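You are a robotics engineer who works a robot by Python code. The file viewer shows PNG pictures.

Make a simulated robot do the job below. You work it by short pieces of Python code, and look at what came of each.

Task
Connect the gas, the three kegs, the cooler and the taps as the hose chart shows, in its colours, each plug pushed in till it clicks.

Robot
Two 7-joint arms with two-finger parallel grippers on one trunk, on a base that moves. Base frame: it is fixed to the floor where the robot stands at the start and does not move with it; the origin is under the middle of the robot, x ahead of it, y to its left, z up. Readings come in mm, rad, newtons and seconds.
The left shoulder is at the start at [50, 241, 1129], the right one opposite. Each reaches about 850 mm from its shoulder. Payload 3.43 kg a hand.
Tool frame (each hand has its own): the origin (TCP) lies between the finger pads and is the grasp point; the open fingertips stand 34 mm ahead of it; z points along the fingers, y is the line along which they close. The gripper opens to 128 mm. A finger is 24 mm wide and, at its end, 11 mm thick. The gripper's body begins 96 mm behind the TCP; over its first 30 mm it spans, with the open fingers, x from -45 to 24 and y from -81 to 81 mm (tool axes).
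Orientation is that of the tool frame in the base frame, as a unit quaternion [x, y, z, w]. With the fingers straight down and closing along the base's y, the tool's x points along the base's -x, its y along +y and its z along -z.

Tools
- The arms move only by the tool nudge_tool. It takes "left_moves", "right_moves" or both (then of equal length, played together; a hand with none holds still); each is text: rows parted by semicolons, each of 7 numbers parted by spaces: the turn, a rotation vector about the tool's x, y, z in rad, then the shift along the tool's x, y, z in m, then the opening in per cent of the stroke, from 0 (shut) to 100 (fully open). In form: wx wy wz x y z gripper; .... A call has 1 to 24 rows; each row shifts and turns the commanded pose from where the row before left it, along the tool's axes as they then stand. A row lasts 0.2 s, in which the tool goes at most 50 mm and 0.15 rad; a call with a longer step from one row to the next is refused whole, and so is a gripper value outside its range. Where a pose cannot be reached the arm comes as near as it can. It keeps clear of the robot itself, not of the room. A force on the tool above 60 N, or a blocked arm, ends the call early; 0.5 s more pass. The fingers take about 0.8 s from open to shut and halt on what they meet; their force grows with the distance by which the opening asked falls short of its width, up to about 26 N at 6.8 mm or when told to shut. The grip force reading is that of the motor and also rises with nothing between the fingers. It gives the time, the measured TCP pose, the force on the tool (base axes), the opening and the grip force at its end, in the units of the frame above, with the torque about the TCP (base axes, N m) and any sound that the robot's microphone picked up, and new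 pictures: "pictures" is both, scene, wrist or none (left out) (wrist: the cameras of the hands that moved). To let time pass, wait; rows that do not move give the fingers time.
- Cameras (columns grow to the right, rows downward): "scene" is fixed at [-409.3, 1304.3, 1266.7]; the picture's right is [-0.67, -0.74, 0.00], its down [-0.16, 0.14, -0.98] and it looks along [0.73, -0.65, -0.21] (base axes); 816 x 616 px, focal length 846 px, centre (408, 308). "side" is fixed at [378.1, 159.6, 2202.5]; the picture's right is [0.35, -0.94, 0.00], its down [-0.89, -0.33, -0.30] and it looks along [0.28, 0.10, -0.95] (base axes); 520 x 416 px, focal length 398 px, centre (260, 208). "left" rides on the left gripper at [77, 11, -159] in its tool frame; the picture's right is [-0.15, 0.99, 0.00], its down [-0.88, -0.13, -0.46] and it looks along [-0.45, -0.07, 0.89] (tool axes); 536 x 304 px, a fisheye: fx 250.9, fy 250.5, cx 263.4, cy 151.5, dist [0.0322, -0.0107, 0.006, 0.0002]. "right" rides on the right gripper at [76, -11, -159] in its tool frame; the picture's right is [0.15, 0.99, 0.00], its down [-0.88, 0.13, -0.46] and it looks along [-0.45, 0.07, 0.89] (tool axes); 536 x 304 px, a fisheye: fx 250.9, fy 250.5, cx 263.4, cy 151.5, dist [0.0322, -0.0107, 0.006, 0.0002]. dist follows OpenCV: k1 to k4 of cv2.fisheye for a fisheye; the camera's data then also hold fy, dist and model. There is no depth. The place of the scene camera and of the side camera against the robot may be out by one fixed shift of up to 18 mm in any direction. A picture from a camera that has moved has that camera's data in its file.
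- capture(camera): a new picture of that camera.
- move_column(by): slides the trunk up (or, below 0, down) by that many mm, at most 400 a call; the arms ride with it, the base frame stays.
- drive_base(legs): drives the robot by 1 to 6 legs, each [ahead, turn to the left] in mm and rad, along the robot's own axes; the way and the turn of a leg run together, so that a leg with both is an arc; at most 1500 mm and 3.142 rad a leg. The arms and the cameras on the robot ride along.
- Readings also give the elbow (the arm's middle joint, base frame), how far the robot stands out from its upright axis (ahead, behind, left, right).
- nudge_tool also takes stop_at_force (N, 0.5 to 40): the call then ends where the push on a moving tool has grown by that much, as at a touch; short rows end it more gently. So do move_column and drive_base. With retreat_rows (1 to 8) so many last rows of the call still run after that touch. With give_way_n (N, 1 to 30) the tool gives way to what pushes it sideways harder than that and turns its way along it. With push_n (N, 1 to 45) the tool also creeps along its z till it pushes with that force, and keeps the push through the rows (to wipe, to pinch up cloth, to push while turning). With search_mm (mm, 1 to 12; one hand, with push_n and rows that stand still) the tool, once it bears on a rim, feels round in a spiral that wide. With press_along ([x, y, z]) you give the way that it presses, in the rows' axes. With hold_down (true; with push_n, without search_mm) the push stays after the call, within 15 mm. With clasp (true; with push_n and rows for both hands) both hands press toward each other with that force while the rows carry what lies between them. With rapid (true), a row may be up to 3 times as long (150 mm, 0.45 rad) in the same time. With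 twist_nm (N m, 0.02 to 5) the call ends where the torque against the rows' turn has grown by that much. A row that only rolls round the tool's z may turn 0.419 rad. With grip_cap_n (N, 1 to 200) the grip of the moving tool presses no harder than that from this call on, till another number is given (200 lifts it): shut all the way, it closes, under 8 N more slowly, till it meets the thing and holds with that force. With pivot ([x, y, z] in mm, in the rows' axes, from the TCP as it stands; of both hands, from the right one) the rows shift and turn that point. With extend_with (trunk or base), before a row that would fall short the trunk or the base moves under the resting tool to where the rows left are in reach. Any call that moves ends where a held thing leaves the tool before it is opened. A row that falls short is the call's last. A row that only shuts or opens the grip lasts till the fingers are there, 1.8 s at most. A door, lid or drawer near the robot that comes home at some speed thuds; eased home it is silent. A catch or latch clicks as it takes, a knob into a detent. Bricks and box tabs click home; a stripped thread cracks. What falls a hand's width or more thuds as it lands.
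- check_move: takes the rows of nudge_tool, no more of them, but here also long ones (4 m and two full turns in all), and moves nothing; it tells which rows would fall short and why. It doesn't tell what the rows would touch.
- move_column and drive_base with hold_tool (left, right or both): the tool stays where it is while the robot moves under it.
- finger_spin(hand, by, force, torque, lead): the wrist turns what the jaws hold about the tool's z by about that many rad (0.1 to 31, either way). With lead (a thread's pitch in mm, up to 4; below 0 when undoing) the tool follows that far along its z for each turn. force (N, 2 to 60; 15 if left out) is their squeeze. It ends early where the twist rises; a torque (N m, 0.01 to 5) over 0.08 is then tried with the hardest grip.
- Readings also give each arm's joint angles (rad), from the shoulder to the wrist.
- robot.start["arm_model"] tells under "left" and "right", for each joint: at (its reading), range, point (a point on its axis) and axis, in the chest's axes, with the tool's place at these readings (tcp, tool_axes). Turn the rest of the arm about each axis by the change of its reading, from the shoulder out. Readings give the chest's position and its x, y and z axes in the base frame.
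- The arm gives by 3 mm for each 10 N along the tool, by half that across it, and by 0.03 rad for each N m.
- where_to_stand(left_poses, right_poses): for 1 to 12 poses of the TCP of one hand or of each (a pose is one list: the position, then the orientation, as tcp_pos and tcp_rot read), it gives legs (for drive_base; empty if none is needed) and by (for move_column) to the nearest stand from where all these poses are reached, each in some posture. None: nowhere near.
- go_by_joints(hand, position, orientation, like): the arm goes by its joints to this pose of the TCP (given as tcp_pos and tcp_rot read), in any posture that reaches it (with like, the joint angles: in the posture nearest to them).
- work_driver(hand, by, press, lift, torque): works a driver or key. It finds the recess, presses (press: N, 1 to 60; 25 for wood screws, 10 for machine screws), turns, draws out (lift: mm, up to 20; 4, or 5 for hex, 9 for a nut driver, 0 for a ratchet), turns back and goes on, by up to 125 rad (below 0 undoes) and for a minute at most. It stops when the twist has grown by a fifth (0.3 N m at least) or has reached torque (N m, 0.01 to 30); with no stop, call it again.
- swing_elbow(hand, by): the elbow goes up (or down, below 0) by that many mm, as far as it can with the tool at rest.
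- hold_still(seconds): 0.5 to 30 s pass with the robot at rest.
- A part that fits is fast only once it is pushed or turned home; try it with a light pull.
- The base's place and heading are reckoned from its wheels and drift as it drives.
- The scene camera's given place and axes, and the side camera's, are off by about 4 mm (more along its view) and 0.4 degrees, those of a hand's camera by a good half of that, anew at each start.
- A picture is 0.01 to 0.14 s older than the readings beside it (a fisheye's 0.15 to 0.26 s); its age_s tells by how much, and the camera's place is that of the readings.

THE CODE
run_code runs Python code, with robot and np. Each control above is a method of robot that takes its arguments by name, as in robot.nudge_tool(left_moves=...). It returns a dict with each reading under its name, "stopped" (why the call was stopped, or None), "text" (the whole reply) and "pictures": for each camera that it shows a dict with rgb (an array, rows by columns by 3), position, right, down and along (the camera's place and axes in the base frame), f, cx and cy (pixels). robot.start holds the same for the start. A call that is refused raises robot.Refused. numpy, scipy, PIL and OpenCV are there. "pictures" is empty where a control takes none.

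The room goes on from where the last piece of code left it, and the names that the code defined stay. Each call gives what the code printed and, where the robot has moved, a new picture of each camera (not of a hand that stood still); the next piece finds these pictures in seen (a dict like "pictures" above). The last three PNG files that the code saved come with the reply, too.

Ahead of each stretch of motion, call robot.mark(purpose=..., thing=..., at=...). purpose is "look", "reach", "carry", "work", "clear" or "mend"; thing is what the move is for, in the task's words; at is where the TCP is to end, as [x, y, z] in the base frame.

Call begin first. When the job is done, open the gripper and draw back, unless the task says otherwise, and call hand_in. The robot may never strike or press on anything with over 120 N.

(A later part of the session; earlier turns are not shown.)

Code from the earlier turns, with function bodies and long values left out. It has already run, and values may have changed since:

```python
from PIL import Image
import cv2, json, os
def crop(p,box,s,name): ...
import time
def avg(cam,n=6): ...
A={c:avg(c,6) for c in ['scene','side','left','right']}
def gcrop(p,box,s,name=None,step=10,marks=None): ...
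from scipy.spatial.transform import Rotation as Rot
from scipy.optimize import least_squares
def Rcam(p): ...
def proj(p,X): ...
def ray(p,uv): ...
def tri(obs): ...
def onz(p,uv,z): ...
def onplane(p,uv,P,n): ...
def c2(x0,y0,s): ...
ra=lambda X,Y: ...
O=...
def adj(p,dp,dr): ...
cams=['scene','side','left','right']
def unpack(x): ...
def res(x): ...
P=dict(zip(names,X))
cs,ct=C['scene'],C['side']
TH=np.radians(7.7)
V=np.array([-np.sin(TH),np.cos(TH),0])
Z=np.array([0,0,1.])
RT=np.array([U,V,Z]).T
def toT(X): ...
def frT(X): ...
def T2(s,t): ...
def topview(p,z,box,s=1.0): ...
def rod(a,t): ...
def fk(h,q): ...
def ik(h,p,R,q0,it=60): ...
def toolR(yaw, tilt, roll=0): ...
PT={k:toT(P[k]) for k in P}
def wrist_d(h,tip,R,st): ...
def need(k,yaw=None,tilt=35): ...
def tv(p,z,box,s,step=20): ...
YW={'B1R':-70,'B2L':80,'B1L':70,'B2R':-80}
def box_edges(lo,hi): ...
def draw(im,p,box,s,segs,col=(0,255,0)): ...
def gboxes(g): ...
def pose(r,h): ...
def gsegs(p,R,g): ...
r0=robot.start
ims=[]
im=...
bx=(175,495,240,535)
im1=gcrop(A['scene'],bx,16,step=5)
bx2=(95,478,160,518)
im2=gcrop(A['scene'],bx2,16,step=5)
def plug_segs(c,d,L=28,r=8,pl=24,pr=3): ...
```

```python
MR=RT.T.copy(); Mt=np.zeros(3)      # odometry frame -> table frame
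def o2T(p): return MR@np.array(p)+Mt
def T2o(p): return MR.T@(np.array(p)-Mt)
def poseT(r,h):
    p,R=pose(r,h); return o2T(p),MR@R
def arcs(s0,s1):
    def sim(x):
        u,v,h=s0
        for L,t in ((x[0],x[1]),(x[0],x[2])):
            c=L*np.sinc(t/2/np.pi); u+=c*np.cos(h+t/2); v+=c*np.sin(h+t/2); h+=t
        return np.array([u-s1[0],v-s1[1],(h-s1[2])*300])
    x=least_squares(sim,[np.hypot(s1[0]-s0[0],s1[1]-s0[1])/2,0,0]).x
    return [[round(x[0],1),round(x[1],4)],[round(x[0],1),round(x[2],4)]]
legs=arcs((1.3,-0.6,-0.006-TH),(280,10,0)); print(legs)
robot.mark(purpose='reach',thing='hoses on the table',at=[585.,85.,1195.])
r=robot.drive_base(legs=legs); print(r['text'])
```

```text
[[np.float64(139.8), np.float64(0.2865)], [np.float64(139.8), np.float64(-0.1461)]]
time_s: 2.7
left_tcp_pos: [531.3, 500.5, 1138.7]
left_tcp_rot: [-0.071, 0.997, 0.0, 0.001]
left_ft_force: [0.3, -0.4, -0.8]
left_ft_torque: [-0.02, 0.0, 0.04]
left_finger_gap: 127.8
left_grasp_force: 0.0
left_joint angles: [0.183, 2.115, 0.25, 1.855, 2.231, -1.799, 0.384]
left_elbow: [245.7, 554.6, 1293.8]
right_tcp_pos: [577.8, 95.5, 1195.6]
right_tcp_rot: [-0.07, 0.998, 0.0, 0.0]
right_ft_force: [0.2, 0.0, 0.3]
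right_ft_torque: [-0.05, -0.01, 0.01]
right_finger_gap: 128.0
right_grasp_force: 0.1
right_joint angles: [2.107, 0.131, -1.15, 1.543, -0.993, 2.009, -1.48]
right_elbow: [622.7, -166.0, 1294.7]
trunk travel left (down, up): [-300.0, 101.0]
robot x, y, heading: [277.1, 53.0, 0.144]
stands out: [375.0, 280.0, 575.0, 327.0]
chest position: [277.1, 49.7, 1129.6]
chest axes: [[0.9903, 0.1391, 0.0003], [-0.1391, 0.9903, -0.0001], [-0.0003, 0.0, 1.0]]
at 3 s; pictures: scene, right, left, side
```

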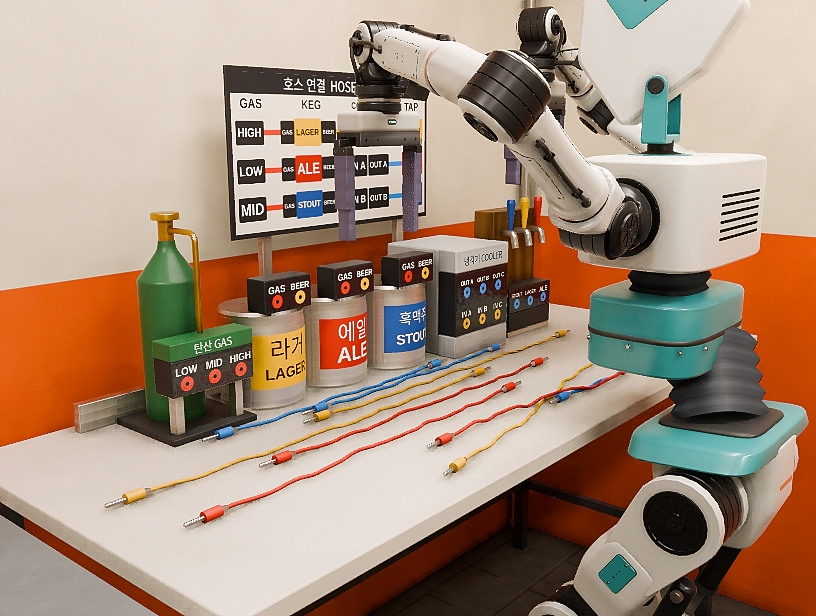

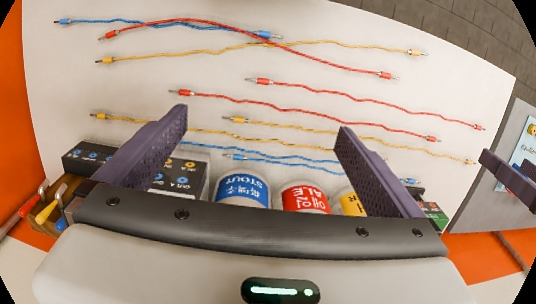

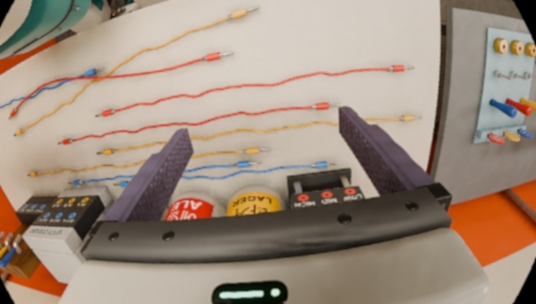

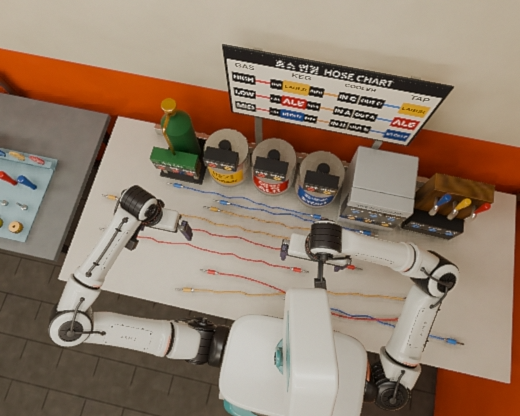

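```python
def he(r,p,h):
    tp,tR=pose(r,h); return tR.T@(p['position']-tp), Rot.from_matrix(tR.T@Rcam(p)).as_rotvec()
A1={c:avg(c,4) for c in ('left','right')}
r1=robot.capture(camera='left'); print(r1.keys())
for h in ('left','right'):
    print(h,he(r0,A[h],h),he(r,A1[h],h),he(r,seen[h],h))
print({k:v for k,v in seen['left'].items() if k!='rgb'})
print({k:v for k,v in A1['left'].items() if k!='rgb'})
def colmask(rgb,col):
    f=rgb.astype(float); R_,G_,B_=f[...,0],f[...,1],f[...,2]; s=R_+G_+B_+30
    if col=='R': return np.clip((R_-G_)/s*3-0.25,0,None)*((G_-B_)/s<0.1)
    if col=='Y': return np.clip((G_-B_)/s*3-0.17,0,None)
    return np.clip((B_-R_)/s*3+0.05,0,None)
for h,nm in (('left','a.png'),('right','b.png')):
    gcrop(A1[h],(0,0,536,230),3,nm,step=20,marks=proj(A1[h],np.array([P[k] for k in P])))
```

```text
dict_keys(['stopped', 'text', 'taken', 'pictures'])
left (array([  76.58,   10.75, -160.6 ]), array([-0.35, -0.41,  1.68])) (array([  78.39,   11.14, -160.36]), array([-0.35, -0.4 ,  1.68])) (array([  78.39,   11.14, -160.36]), array([-0.35, -0.4 ,  1.68]))
right (array([  77.6,  -10.3, -160.4]), array([-0.39, -0.34,  1.4 ])) (array([  76.5 ,  -10.42, -159.8 ]), array([-0.39, -0.34,  1.4 ])) (array([  76.5 ,  -10.42, -159.8 ]), array([-0.39, -0.34,  1.4 ]))
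{'position': array([ 451.8,  500.4, 1298.9]), 'right': array([0.01, 1.  , 0.  ]), 'down': array([ 0.89, -0.  ,  0.46]), 'along': array([ 0.46, -0.  , -0.89]), 'f': 250.9, 'cx': 263.4, 'cy': 151.5, 'fy': 250.5, 'dist': array([ 0.03, -0.01,  0.01,  0.  ]), 'model': 'fisheye', 'age_s': 0.166}
{'position': array([ 451.8,  500.4, 1298.9]), 'right': array([0.01, 1.  , 0.  ]), 'down': array([ 0.89, -0.  ,  0.46]), 'along': array([ 0.46, -0.  , -0.89]), 'f': 250.9, 'cx': 263.4, 'cy': 151.5, 'fy': 250.5, 'dist': array([ 0.03, -0.01,  0.01,  0.  ]), 'model': 'fisheye', 'age_s': 0.166}
at 3 s; pictures: a.png, b.png
```

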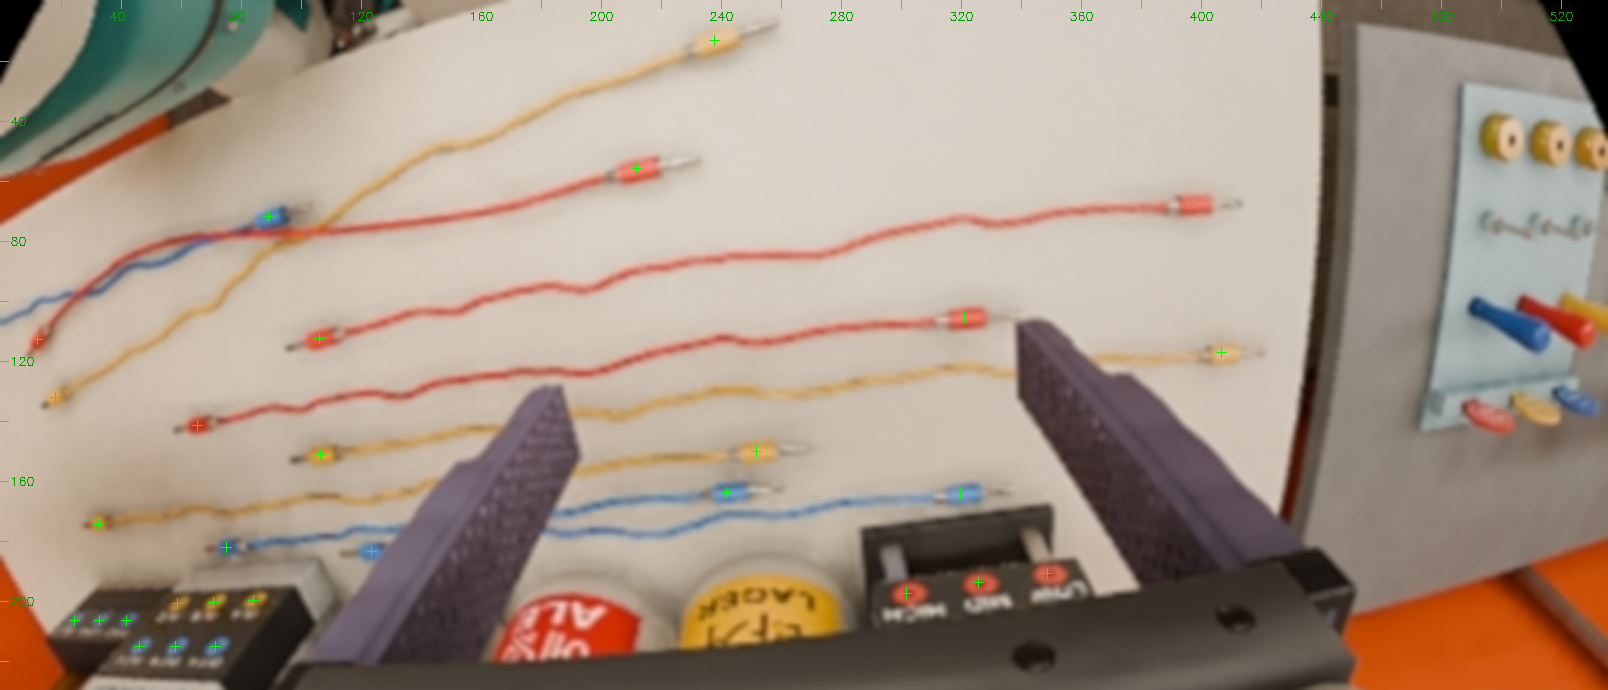

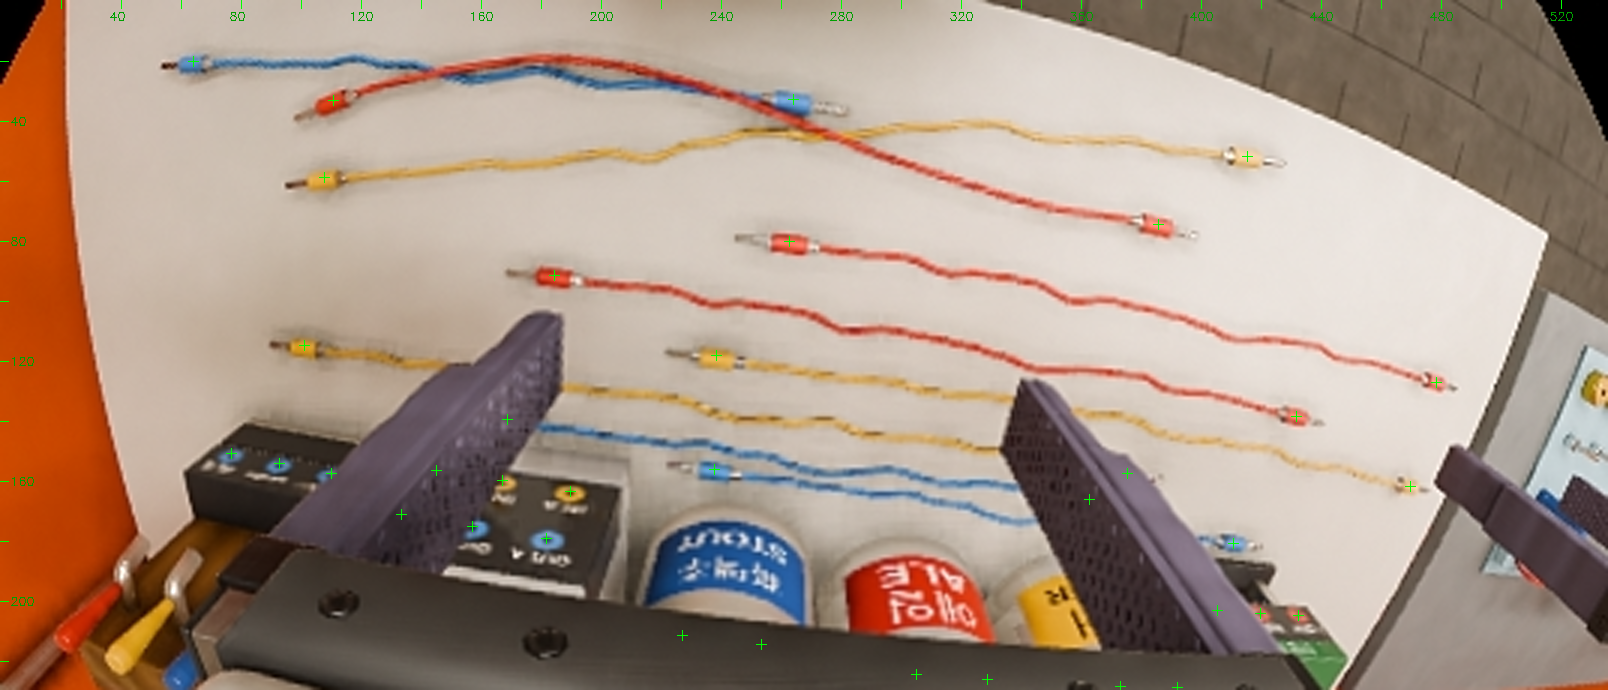

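```python
from scipy import ndimage as ndi
COL={k:(k[0] if k[1].isdigit() else ('R' if k in('LOW','MID','HIGH','LG','AG','SG') else 'Y' if k in ('LB','AB','SB','IA','IB','IC') else 'B')) for k in P}
def chroma(rgb,col):
    f=rgb.astype(float); R_,G_,B_=f[...,0],f[...,1],f[...,2]
    return {'R':R_-G_-0.6*np.clip(G_-B_-15,0,None),'Y':G_-B_+0.0,'B':B_-R_}[col]
def blob(rgb,uv,col,w,openr=0,s=4):
    x0,y0=int(round(uv[0]))-w,int(round(uv[1]))-w
    if x0<0 or y0<0 or x0+2*w+1>rgb.shape[1] or y0+2*w+1>rgb.shape[0]: return None
    c=cv2.resize(chroma(rgb[y0:y0+2*w+1,x0:x0+2*w+1],col),None,fx=s,fy=s,interpolation=cv2.INTER_CUBIC)
    n=c.shape[0]; hi=np.percentile(c[n//4:-n//4,n//4:-n//4],92); lo=np.percentile(c,25)
    if hi-lo<20: return None
    m=ndi.binary_fill_holes(c>(hi+lo)/2)
    if openr>0:
        k=int(openr*s)*2+1; m=cv2.morphologyEx(m.astype(np.uint8),cv2.MORPH_OPEN,cv2.getStructuringElement(cv2.MORPH_ELLIPSE,(k,k)))>0
    lab,nn=ndi.label(m)
    if nn==0: return None
    cm=np.array(ndi.center_of_mass(m,lab,range(1,nn+1)))[:,::-1]; uvs=(cm+0.5)/s-0.5+[x0,y0]
    i=np.argmin(np.linalg.norm(uvs-uv,axis=1)); return uvs[i]
# views: camera data as given (odometry frame), stand index, observations
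VW=[]
for c in cams: VW.append(dict(cam=c,p=A[c],stand=0,obs={k:np.array(o[c]) for k,o in O.items() if c in o}))
use={'left':'Y3L R3L R2L R1L Y2L Y1L B2L B1L R2R R1R Y2R Y1R B2R Y3R HIGH MID LOW IA IB OA OB'.split(),
     'right':'B3R R3R Y3R Y1R R1R R2R Y2R B1R B3L Y3L R3L R2L R1L Y2L B1L IA OA TA TL'.split()}
ims=[]
for h in ('left','right'):
    ob={}
    for k in use[h]:
        uv=proj(A1[h],P[k])[0]; b=blob(A1[h]['rgb'],uv,COL[k],9 if k[1].isdigit() else 7,openr=1.5 if k[1].isdigit() else 0)
        if b is not None and np.linalg.norm(b-uv)<3: ob[k]=b
    VW.append(dict(cam=h,p=A1[h],stand=1,obs=ob)); ims.append(gcrop(A1[h],(0,0,536,230),3,step=20,marks=list(ob.values()))); print(h,len(ob))
Image.fromarray(np.vstack(ims)).save('a.png')
CAL={c:np.zeros(6) for c in cams}; STD={0:np.zeros(3),1:np.zeros(3)}; LM={k:PT[k].copy() for k in PT}; ZP=766.7
def standM(x):   # odometry -> table frame, turn about the robot's place
    R=rod(Z,x[2]); c=np.array([280.,10,0]); return R@RT.T, c-R@c+[x[0],x[1],0]
def camT(p,cam,stand=None,cal=None,std=None,dv=None):
    d=(cal or CAL)[cam]; R=Rcam(p); pos=p['position']+R@d[:3]; R=R@Rot.from_rotvec(d[3:]).as_matrix()
    if cam in ('scene','side'): M,t=RT.T,np.zeros(3)
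    else: M,t=standM((std or STD)[CUR if stand is None else stand])
    q=dict(p); R=M@R; q['position']=M@pos+t+(0 if dv is None else dv); q['right'],q['down'],q['along']=R[:,0],R[:,1],R[:,2]; return q
CUR=1
TOOLOBS=[]   # (cam, point in tool frame, uv)
HE={h:(np.array([77.,11,-160]) if h=='left' else np.array([76.5,-10.6,-160]), Rot.from_rotvec(he(r0,A[h],h)[1]).as_matrix()) for h in ('left','right')}
def camTool(h,cal=None):
    d=(cal or CAL)[h]; t,R=HE[h]; q=dict(A[h]); q['position']=t+R@d[:3]; R=R@Rot.from_rotvec(d[3:]).as_matrix(); q['right'],q['down'],q['along']=R[:,0],R[:,1],R[:,2]; return q
TOUCH=[]  # (landmark, stand, point in odometry frame, sigma[3])
def BA(verbose=True):
    global ZP,MR,Mt
    L=list(LM); st=[s for s in STD if s>0]; nv=len(VW)
    def un(x):
        cal={c:x[6*i:6*i+6] for i,c in enumerate(cams)}; i=24
        std={0:np.zeros(3)}
        for s in st: std[s]=x[i:i+3]; i+=3
        zp=x[i]; i+=1
        dv=x[i:i+3*nv].reshape(-1,3); i+=3*nv
        return cal,std,zp,dv,dict(zip(L,x[i:].reshape(-1,3)))
    def f(x):
        cal,std,zp,dv,lm=un(x); r=[]
        for c in cams: r+=[cal[c][:3]/(11 if c in('scene','side') else 1.5),cal[c][3:]/(0.006 if c in('scene','side') else 0.004)]
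        for s in st: r.append(std[s]/[8,8,0.015])
        r.append(dv.ravel()/0.5)
        for v,d in zip(VW,dv):
            if not v['obs']: continue
            q=camT(v['p'],v['cam'],v['stand'],cal,std,d); ks=list(v['obs'])
            r.append(((proj(q,np.array([lm[k] for k in ks]))-np.array([v['obs'][k] for k in ks]))/v.get('sig',0.35)).ravel())
        r.append(np.array([(lm[k][2]-zp)/0.4 for k in L if k[1].isdigit()]))
        for g in (('LOW','MID','HIGH'),('LG','LB','AG','AB','SG','SB'),('OA','OB','OC'),('IA','IB','IC'),('TS','TL','TA')):
            z=np.array([lm[k][2] for k in g]); r.append((z-z.mean())/0.2)
        for g in (('LOW','MID','HIGH'),('OA','OB','OC'),('IA','IB','IC'),('TS','TL','TA')): r.append((lm[g[0]]+lm[g[2]]-2*lm[g[1]])/0.2)
        for a,b in (('OA','IA'),('OB','IB'),('OC','IC')): r.append((lm[a]-lm[b])[:2]/0.2)
        for h,X,uv in TOOLOBS: r.append((proj(camTool(h,cal),X)[0]-uv)/0.7)
        for k,s,X,sg in TOUCH:
            M,t=standM(std[s]); r.append(((M@X+t)-lm[k])/sg if k!='table' else np.array([(X[2]+7.5-zp)/sg]))
        return np.concatenate(r)
    x0=np.concatenate([CAL[c] for c in cams]+[STD[s] for s in st]+[[ZP],np.zeros(3*nv)]+[LM[k] for k in L])
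    s=least_squares(f,x0,x_scale='jac',loss='soft_l1',f_scale=2,max_nfev=25)
    cal,std,ZP,dv,lm=un(s.x); CAL.update(cal); STD.update(std); LM.update(lm); MR,Mt=standM(STD[CUR])
    if verbose:
        print('cost',round(s.cost,1),'n',len(s.fun),'ZP',round(ZP,2))
        for c in cams: print(c,CAL[c]*[1,1,1,1e3,1e3,1e3])
        print({k:v*[1,1,1e3] for k,v in STD.items()})
t=time.time(); BA(); print(time.time()-t)
for k in LM: print(k,LM[k],LM[k]-PT[k])
```

```text
left 21
right 19
cost 34.6 n 355 ZP 769.72
scene [ 9.17 -1.24  4.15 -2.67  2.34 -1.72]
side [ 2.35 14.23  0.9  -4.85 -0.51  4.19]
left [ 0.8  -0.19 -0.34 -3.75 -0.72 -1.59]
right [-0.59  0.23  0.27 -2.47  3.68  2.33]
{0: array([0., 0., 0.]), 1: array([-3.87, -2.3 , -0.42])}
1.7905809879302979
B1L [837.87 531.54 769.82] [-2.06 -0.41  3.08]
B1R [829.36 -12.87 769.6 ] [-1.61  0.41  3.  ]
B2L [809.33 340.68 770.02] [-1.85 -0.01  2.84]
B2R [ 807.94 -203.75  769.78] [-1.39  0.67  2.94]
Y1L [775.94 369.91 769.7 ] [-1.85 -0.43  2.96]
Y1R [ 759.29 -414.35  769.73] [-1.8   1.43  2.98]
Y2L [738.61 760.73 769.58] [-0.93 -1.82  2.95]
Y2R [723.57 -22.86 769.59] [-0.99  0.38  3.08]
R1L [687.06 540.64 769.68] [-1.37 -0.49  3.12]
R1R [ 671.38 -163.2   769.77] [-1.26  0.7   3.06]
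R2L [613.52 726.07 769.66] [-0.73 -1.34  3.11]
R2R [619.82  22.84 769.85] [-0.67  0.27  2.97]
R3L [546.52 321.41 769.68] [-0.11 -0.94  2.84]
R3R [ 535.21 -373.12  769.84] [-0.88  1.42  2.93]
Y3L [468.56 389.48 769.58] [ 0.42 -0.94  2.87]
Y3R [ 601.85 -381.65  769.61] [-0.97  1.74  2.97]
B3L [509.94   9.22 769.84] [-0.41  0.37  2.94]
B3R [ 494.06 -535.41  769.63] [-0.66  2.08  3.06]
LOW [862.71 580.54 859.44] [-2.11 -0.79  2.59]
MID [862.72 526.5  859.43] [-1.67 -0.83  2.63]
HIGH [862.74 472.45 859.43] [-2.51 -0.13  2.83]
LG [872.38 379.39 959.  ] [-1.47 -0.59  1.67]
LB [873.08 324.97 958.95] [-1.85 -0.18  2.3 ]
AG [872.51 209.52 958.98] [-1.59 -0.1   1.86]
AB [873.19 155.1  958.93] [-2.01  0.37  2.63]
SG [859.3   39.37 958.97] [-1.65  0.36  2.04]
SB [859.85 -15.22 958.93] [-1.98  0.79  2.68]
OA [ 832.81 -127.61  903.77] [-2.03  0.74  2.28]
OB [ 832.76 -187.44  903.78] [-1.77  0.76  2.22]
OC [ 832.72 -247.27  903.78] [-1.99  1.11  2.39]
IA [ 832.82 -127.61  834.06] [-1.5   0.36  2.17]
IB [ 832.76 -187.44  834.04] [-1.18  0.16  2.41]
IC [ 832.7  -247.27  834.02] [-1.85  1.5   3.3 ]
TS [ 849.19 -353.3   838.68] [-1.84  1.14  2.68]
TL [ 847.78 -411.23  838.68] [-1.93  1.36  2.51]
TA [ 846.38 -469.16  838.68] [-2.19  1.48  2.58]
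at 3 s; pictures: a.png
```

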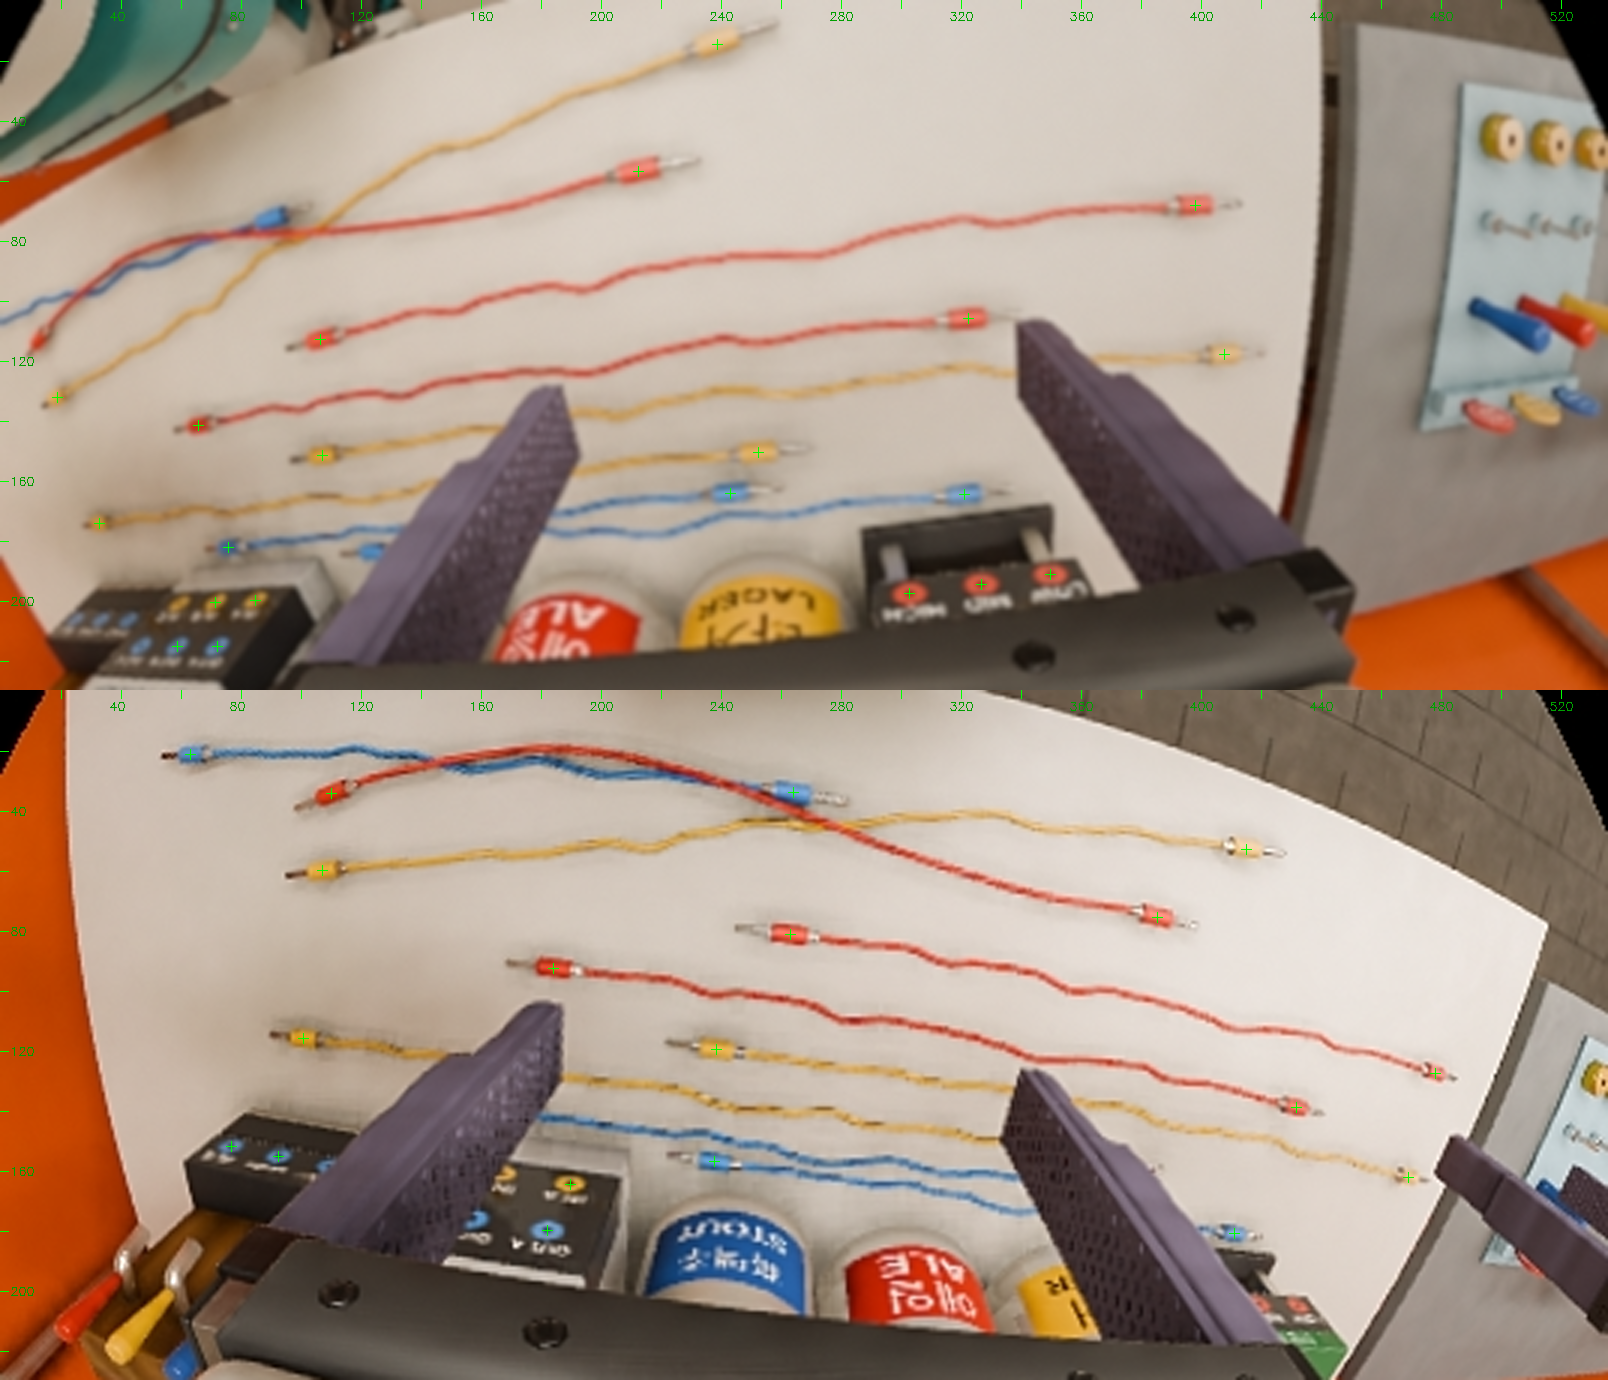

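```python
from scipy.interpolate import PchipInterpolator
TILT=35.; GT=np.array([0.5,0,33.5]); RP=7.5
def x2pose(x):
    R=toolR(x[3],x[4],x[5]); return np.array(x[:3])-R@GT,R
def pose2x(p,R,op,near=None):
    g=p+R@GT
    x0=np.zeros(3) if near is None else np.array(near[3:6],float)
    s=least_squares(lambda a:Rot.from_matrix(toolR(*a).T@R).as_rotvec(),x0)
    return np.r_[g,s.x,op]
def measured(r,h,near=None):
    return pose2x(*poseT(r,h),r[h+'_finger_gap'],near)
CMD={}; XC={}
def sync(r,h,keepop=True):
    CMD[h]=pose(r,h); op=XC[h][6] if (h in XC and keepop) else r[h+'_finger_gap']
    XC[h]=measured(r,h,XC.get(h)); XC[h][6]=op
def cur(h):
    p,R=CMD[h]; return pose2x(o2T(p),MR@R,XC[h][6],XC[h])
def spline(h,wps,vmax,wmax):
    X=np.array([cur(h)]+[np.array(w,float) for w in wps]); T=[0]
    for a,b in zip(X[:-1],X[1:]):
        pa,Ra=x2pose(a);pb,Rb=x2pose(b)
        T.append(T[-1]+max(np.linalg.norm(pb-pa)/vmax,Rot.from_matrix(Ra.T@Rb).magnitude()/wmax,0.05))
    return X,np.array(T)
def ease(n,a=0.22,b=0.3):
    t=(np.arange(n*20)+0.5)/(n*20); w=np.minimum(1,np.minimum(0.25+0.75*t/a if a else 1,0.12+0.88*(1-t)/b if b else 1)); c=np.cumsum(w)/w.sum(); return c[19::20]
def plan(W,vmax=42,wmax=0.135,n=None,a=0.22,b=0.3):
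    SP={h:spline(h,w,vmax,wmax) for h,w in W.items()}
    if len(W)==2 and len(W['left'])==len(W['right']):
        T=np.r_[0,np.cumsum(np.maximum(np.diff(SP['left'][1]),np.diff(SP['right'][1])))]; SP={h:(SP[h][0],T) for h in SP}
    F={h:PchipInterpolator(T/T[-1],X) for h,(X,T) in SP.items()}
    m=n or max(1,int(max(T[-1] for X,T in SP.values())))
    while True:
        out={h:F[h](ease(m,a,b)) for h in F}; ok=True
        for h in F:
            ps=[x2pose(x) for x in [SP[h][0][0]]+list(out[h])]
            for (pa,Ra),(pb,Rb) in zip(ps[:-1],ps[1:]):
                if np.linalg.norm(pb-pa)>min(49,vmax*1.15) or Rot.from_matrix(Ra.T@Rb).magnitude()>min(0.148,wmax*1.1): ok=False
        if ok: return out
        m+=1
def rows(h,xs,start=None):
    p,R=start or CMD[h]; out=[]
    for x in xs:
        pt,Rt=x2pose(x); p2,R2=T2o(pt),MR.T@Rt
        w=Rot.from_matrix(R.T@R2).as_rotvec(); t=R.T@(p2-p)/1000
        out.append('%.5f %.5f %.5f %.5f %.5f %.5f %.1f'%(*w,*t,np.clip(x[6]/1.28,0,100))); p,R=p2,R2
    return '; '.join(out),(p,R)
ZT=ZP-RP
OBS=[('gasbase','b',(863,443,700),(1020,610,773)),('gaspanel','b',(863,443,838),(905,608,927)),('pipe','c',(888,526,10),(926,1115)),('bottle','c',(955,526,56),(760,1135)),
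 ('kegL','c',(951,352,77),(760,946)),('kegA','c',(951,182,77),(760,946)),('kegS','c',(938,12,77),(760,946)),
 ('headL','b',(873,298,940),(920,407,999)),('headA','b',(873,128,940),(920,237,999)),('headS','b',(859.5,-43,940),(907,67,999)),
 ('cooler','b',(833,-283,700),(1030,-92,998)),('tapbox','b',(846,-502,700),(960,-321,878)),('taps','b',(845,-485,962),(960,-338,1095)),('chart','b',(1020,-260,1000),(1060,330,1400)),('wall','b',(0,-900,0),(1200,-755,2000))]
def sdf(o,X):
    if o[1]=='b':
        lo,hi=np.array(o[2]),np.array(o[3]); q=np.abs(X-(lo+hi)/2)-(hi-lo)/2
    else:
        q=np.c_[np.hypot(X[:,0]-o[2][0],X[:,1]-o[2][1])-o[2][2],np.abs(X[:,2]-sum(o[3])/2)-(o[3][1]-o[3][0])/2]
    return np.linalg.norm(np.maximum(q,0),axis=1)+np.minimum(q.max(1),0)
def gpts(h,g,plug=False):
    g=max(g,14 if plug else 0); sy=1 if h=='left' else -1
    B={'finger':[((-12,g/2,-10),(12,g/2+11,34)),((-12,-g/2-11,-10),(12,-g/2,34)),((-12,g/2,-96),(12,g/2+17,-10)),((-12,-g/2-17,-96),(12,-g/2,-10))],
       'body':[((-24,-66,-116),(24,66,-96)),((-45,-66,-146),(24,66,-116)),((-40,-40,-275),(40,40,-146))],'cam':[((55,-25+11*sy,-195),(105,25+11*sy,-150))]}
    return {k:np.array([a+(b-a)*t for lo,hi in v for a,b in box_edges(lo,hi) for t in np.linspace(0,1,7)]) for k,v in B.items()}
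def clear(h,xs):
    best={}
    for i,x in enumerate(np.atleast_2d(xs)):
        p,R=x2pose(x)
        for k,pts in gpts(h,x[6],True).items():
            X=p+pts@R.T
            for o in OBS:
                d=sdf(o,X).min()
                if d<best.get(k,(1e9,))[0]: best[k]=(round(d,1),o[0],i)
    return {k:(float(v[0]),v[1],v[2]) for k,v in best.items()}
def check(out):
    a={h+'_moves':rows(h,xs[:24])[0] for h,xs in out.items()}
    for h in out: print(h,len(out[h]),'rows',clear(h,out[h]))
    print(robot.check_move(**a)['text'])
LOG=[]
def run(out,pictures='none',show=True,**kw):
    global last
    n=len(next(iter(out.values())))
    for i in range(0,n,24):
        a={};e={}
        for h,xs in out.items(): a[h+'_moves'],e[h]=rows(h,xs[i:i+24])
        r=robot.nudge_tool(**a,pictures=pictures if i+24>=n else 'none',**kw) if pictures!='none' else robot.nudge_tool(**a,**kw)
        last=r; LOG.append(r)
        for h in out: CMD[h]=e[h]; XC[h]=np.array(out[h][i:i+24][-1],float)
        if r['stopped']: break
    if show:
        print('t',r['time_s'],'stopped:',r['stopped'],{k:v for k,v in r.items() if k not in robot.start and k!='pictures'})
        for h in out: m=measured(r,h,XC[h]); print(' ',h,m,'err',(m-XC[h])[:6],'F',MR@np.array(r[h+'_ft_force']),'grip',r[h+'_grasp_force'])
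    if r['stopped'] or 'push_n' in kw or 'give_way_n' in kw:
        for h in out: sync(r,h)
    return r
def mark(purpose,thing,x): robot.mark(purpose=purpose,thing=thing,at=[float(v) for v in np.round(T2o(x2pose(x)[0]),1)])
def X7(g,yaw,op,tilt=TILT,roll=0): return np.r_[g,yaw,tilt,roll,op].astype(float)
def dirv(yaw): return np.array([np.cos(np.radians(yaw)),np.sin(np.radians(yaw)),0])
last=r
for h in ('left','right'): sync(r,h,False); print(h,XC[h])
im=np.vstack([tv(camT(A['side'],'side'),ZP,(690,800,-480,-340),8),tv(camT(A1['right'],'right'),ZP,(720,800,-480,-340),8)]); Image.fromarray(im).save('a.png')
g=LM['Y1R']
pl=plan({'right':[X7([690,-250,960],-55,60,25),X7(g+[0,12,22],-90,36)]}); check(pl); print(pl['right'])
```

```text
left [ 589.44  422.36 1105.2     0.42    0.11   -0.01  127.8 ]
right [ 581.02   14.79 1162.1     0.3     0.      0.    128.  ]
right 16 rows {'finger': (51.7, 'tapbox', 15), 'body': (7.7, 'cooler', 15), 'cam': (59.7, 'cooler', 15)}
every row is in reach
[[ 586.51    0.83 1153.46   -2.49    1.49    0.    123.82]
 [ 595.22  -21.2  1139.39   -6.92    3.82    0.    117.31]
 [ 607.08  -50.95 1119.56  -12.95    6.9     0.    108.7 ]
 [ 621.63  -87.04 1094.18  -20.34   10.54    0.     98.59]
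 [ 636.41 -123.23 1067.22  -27.84   14.06    0.     88.91]
 [ 651.01 -158.46 1039.46  -35.24   17.34    0.     80.01]
 [ 665.41 -192.73 1010.98  -42.55   20.37    0.     71.93]
 [ 679.64 -226.06  981.84  -49.75   23.14    0.     64.72]
 [ 693.68 -258.44  952.08  -56.86   25.63    0.     58.42]
 [ 707.52 -289.82  921.25  -63.86   27.94    0.     52.67]
 [ 721.13 -320.19  889.28  -70.74   30.06    0.     47.43]
 [ 733.75 -347.86  858.26  -77.11   31.88    0.     43.04]
 [ 743.83 -369.61  832.58  -82.2    33.21    0.     39.93]
 [ 751.41 -385.76  812.77  -86.03   34.13    0.     37.87]
 [ 756.55 -396.6   799.1   -88.62   34.71    0.     36.61]
 [ 759.29 -402.35  791.73  -90.     35.      0.     36.  ]]
at 3 s; pictures: scene, side, a.png
```

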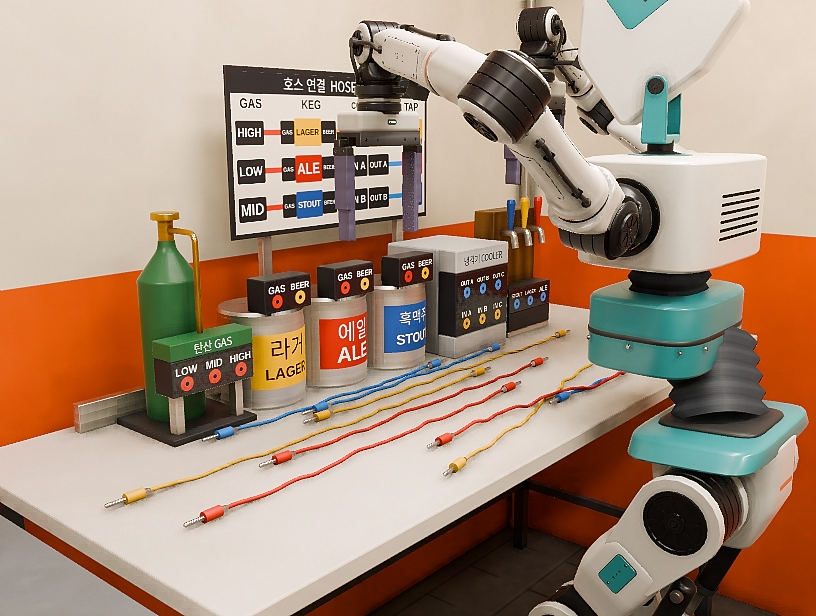

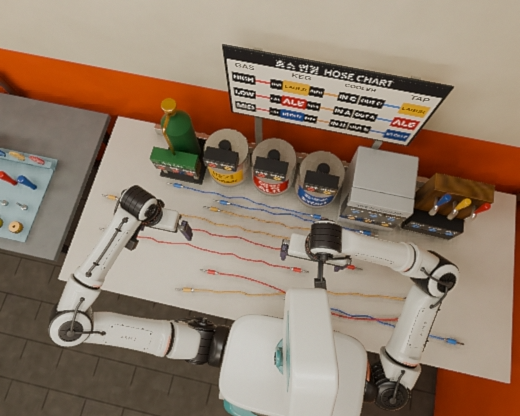

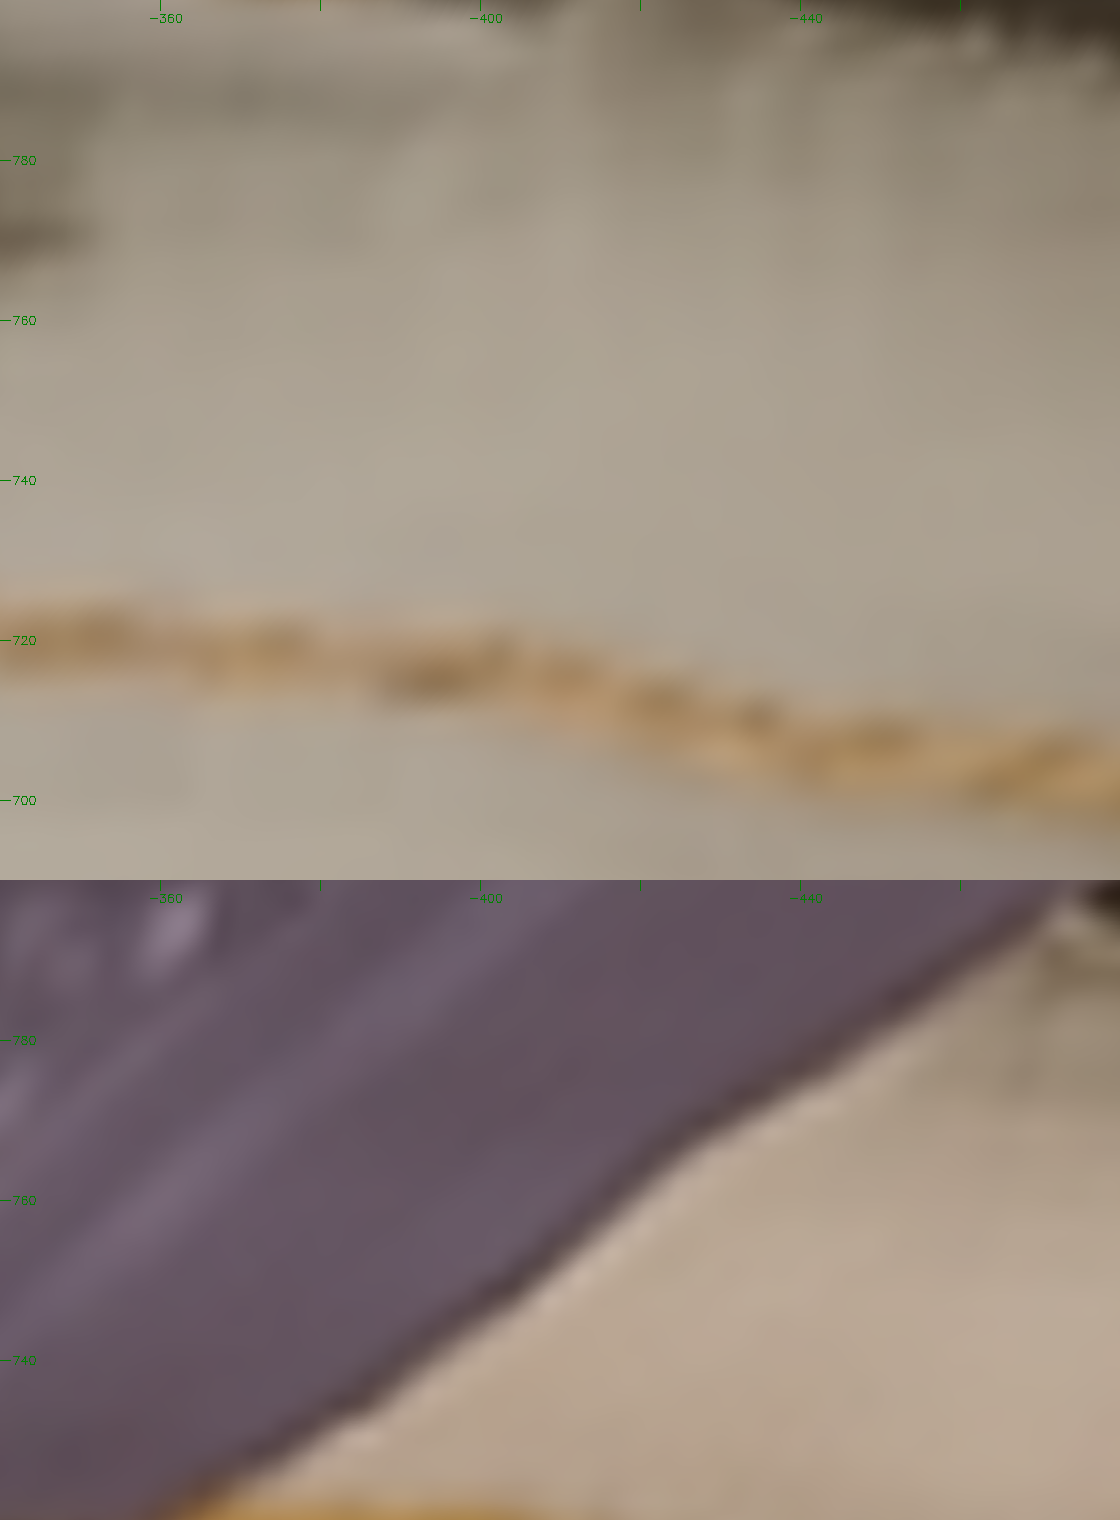

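```python
def topview(p,z,box,s=1.0):
    u0,u1,v0,v1=box
    vv,uu=np.meshgrid(np.arange(v1,v0,-1/s),np.arange(u1,u0,-1/s))
    X=np.stack([uu,vv,np.full_like(uu,z)],-1).reshape(-1,3)
    uv=proj(p,X).reshape(uu.shape+(2,)).astype(np.float32)
    return cv2.remap(p['rgb'],uv[...,0],uv[...,1],cv2.INTER_CUBIC)
def look(h,n=3):
    p=avg(h,n); return p,camT(p,h)
def flip(im): return np.ascontiguousarray(im[::-1,::-1])
g=LM['Y1R']; yaw=-85
tgt=X7(g-dirv(yaw)*12+[0,0,22],yaw,36)
pl=plan({'right':[X7([690,-250,960],-55,60,25),tgt]}); check(pl)
mark('reach','yellow hose plug',tgt); r=run(pl)
p,q=look('right'); bx=(170,40,360,220)
im=gcrop(q,bx,6); draw(im,q,bx,6,plug_segs(g,dirv(-90),r=7.5,pl=28)); draw(im,q,bx,6,gsegs(*poseT(r,'right'),r['right_finger_gap'])[:24],(0,255,255)); Image.fromarray(im).save('a.png')
print(he(r,p,'right'))
```

```text
right 16 rows {'finger': (54.2, 'tapbox', 15), 'body': (18.9, 'cooler', 15), 'cam': (73.9, 'cooler', 15)}
every row is in reach
t 6.3 stopped: None {"right joints allow a turn about the tool's z of": [3.84, -2.269]}
  right [ 760.25 -402.07  790.58  -85.04   35.01   -0.     37.2 ] err [ 2.    0.33 -1.15 -0.04  0.01 -0.  ] F [-0.67  1.   -0.8 ] grip 0.1
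(array([  75.83,  -12.76, -159.72]), array([-0.39, -0.34,  1.4 ]))
at 6 s; pictures: scene, right, side, a.png
```

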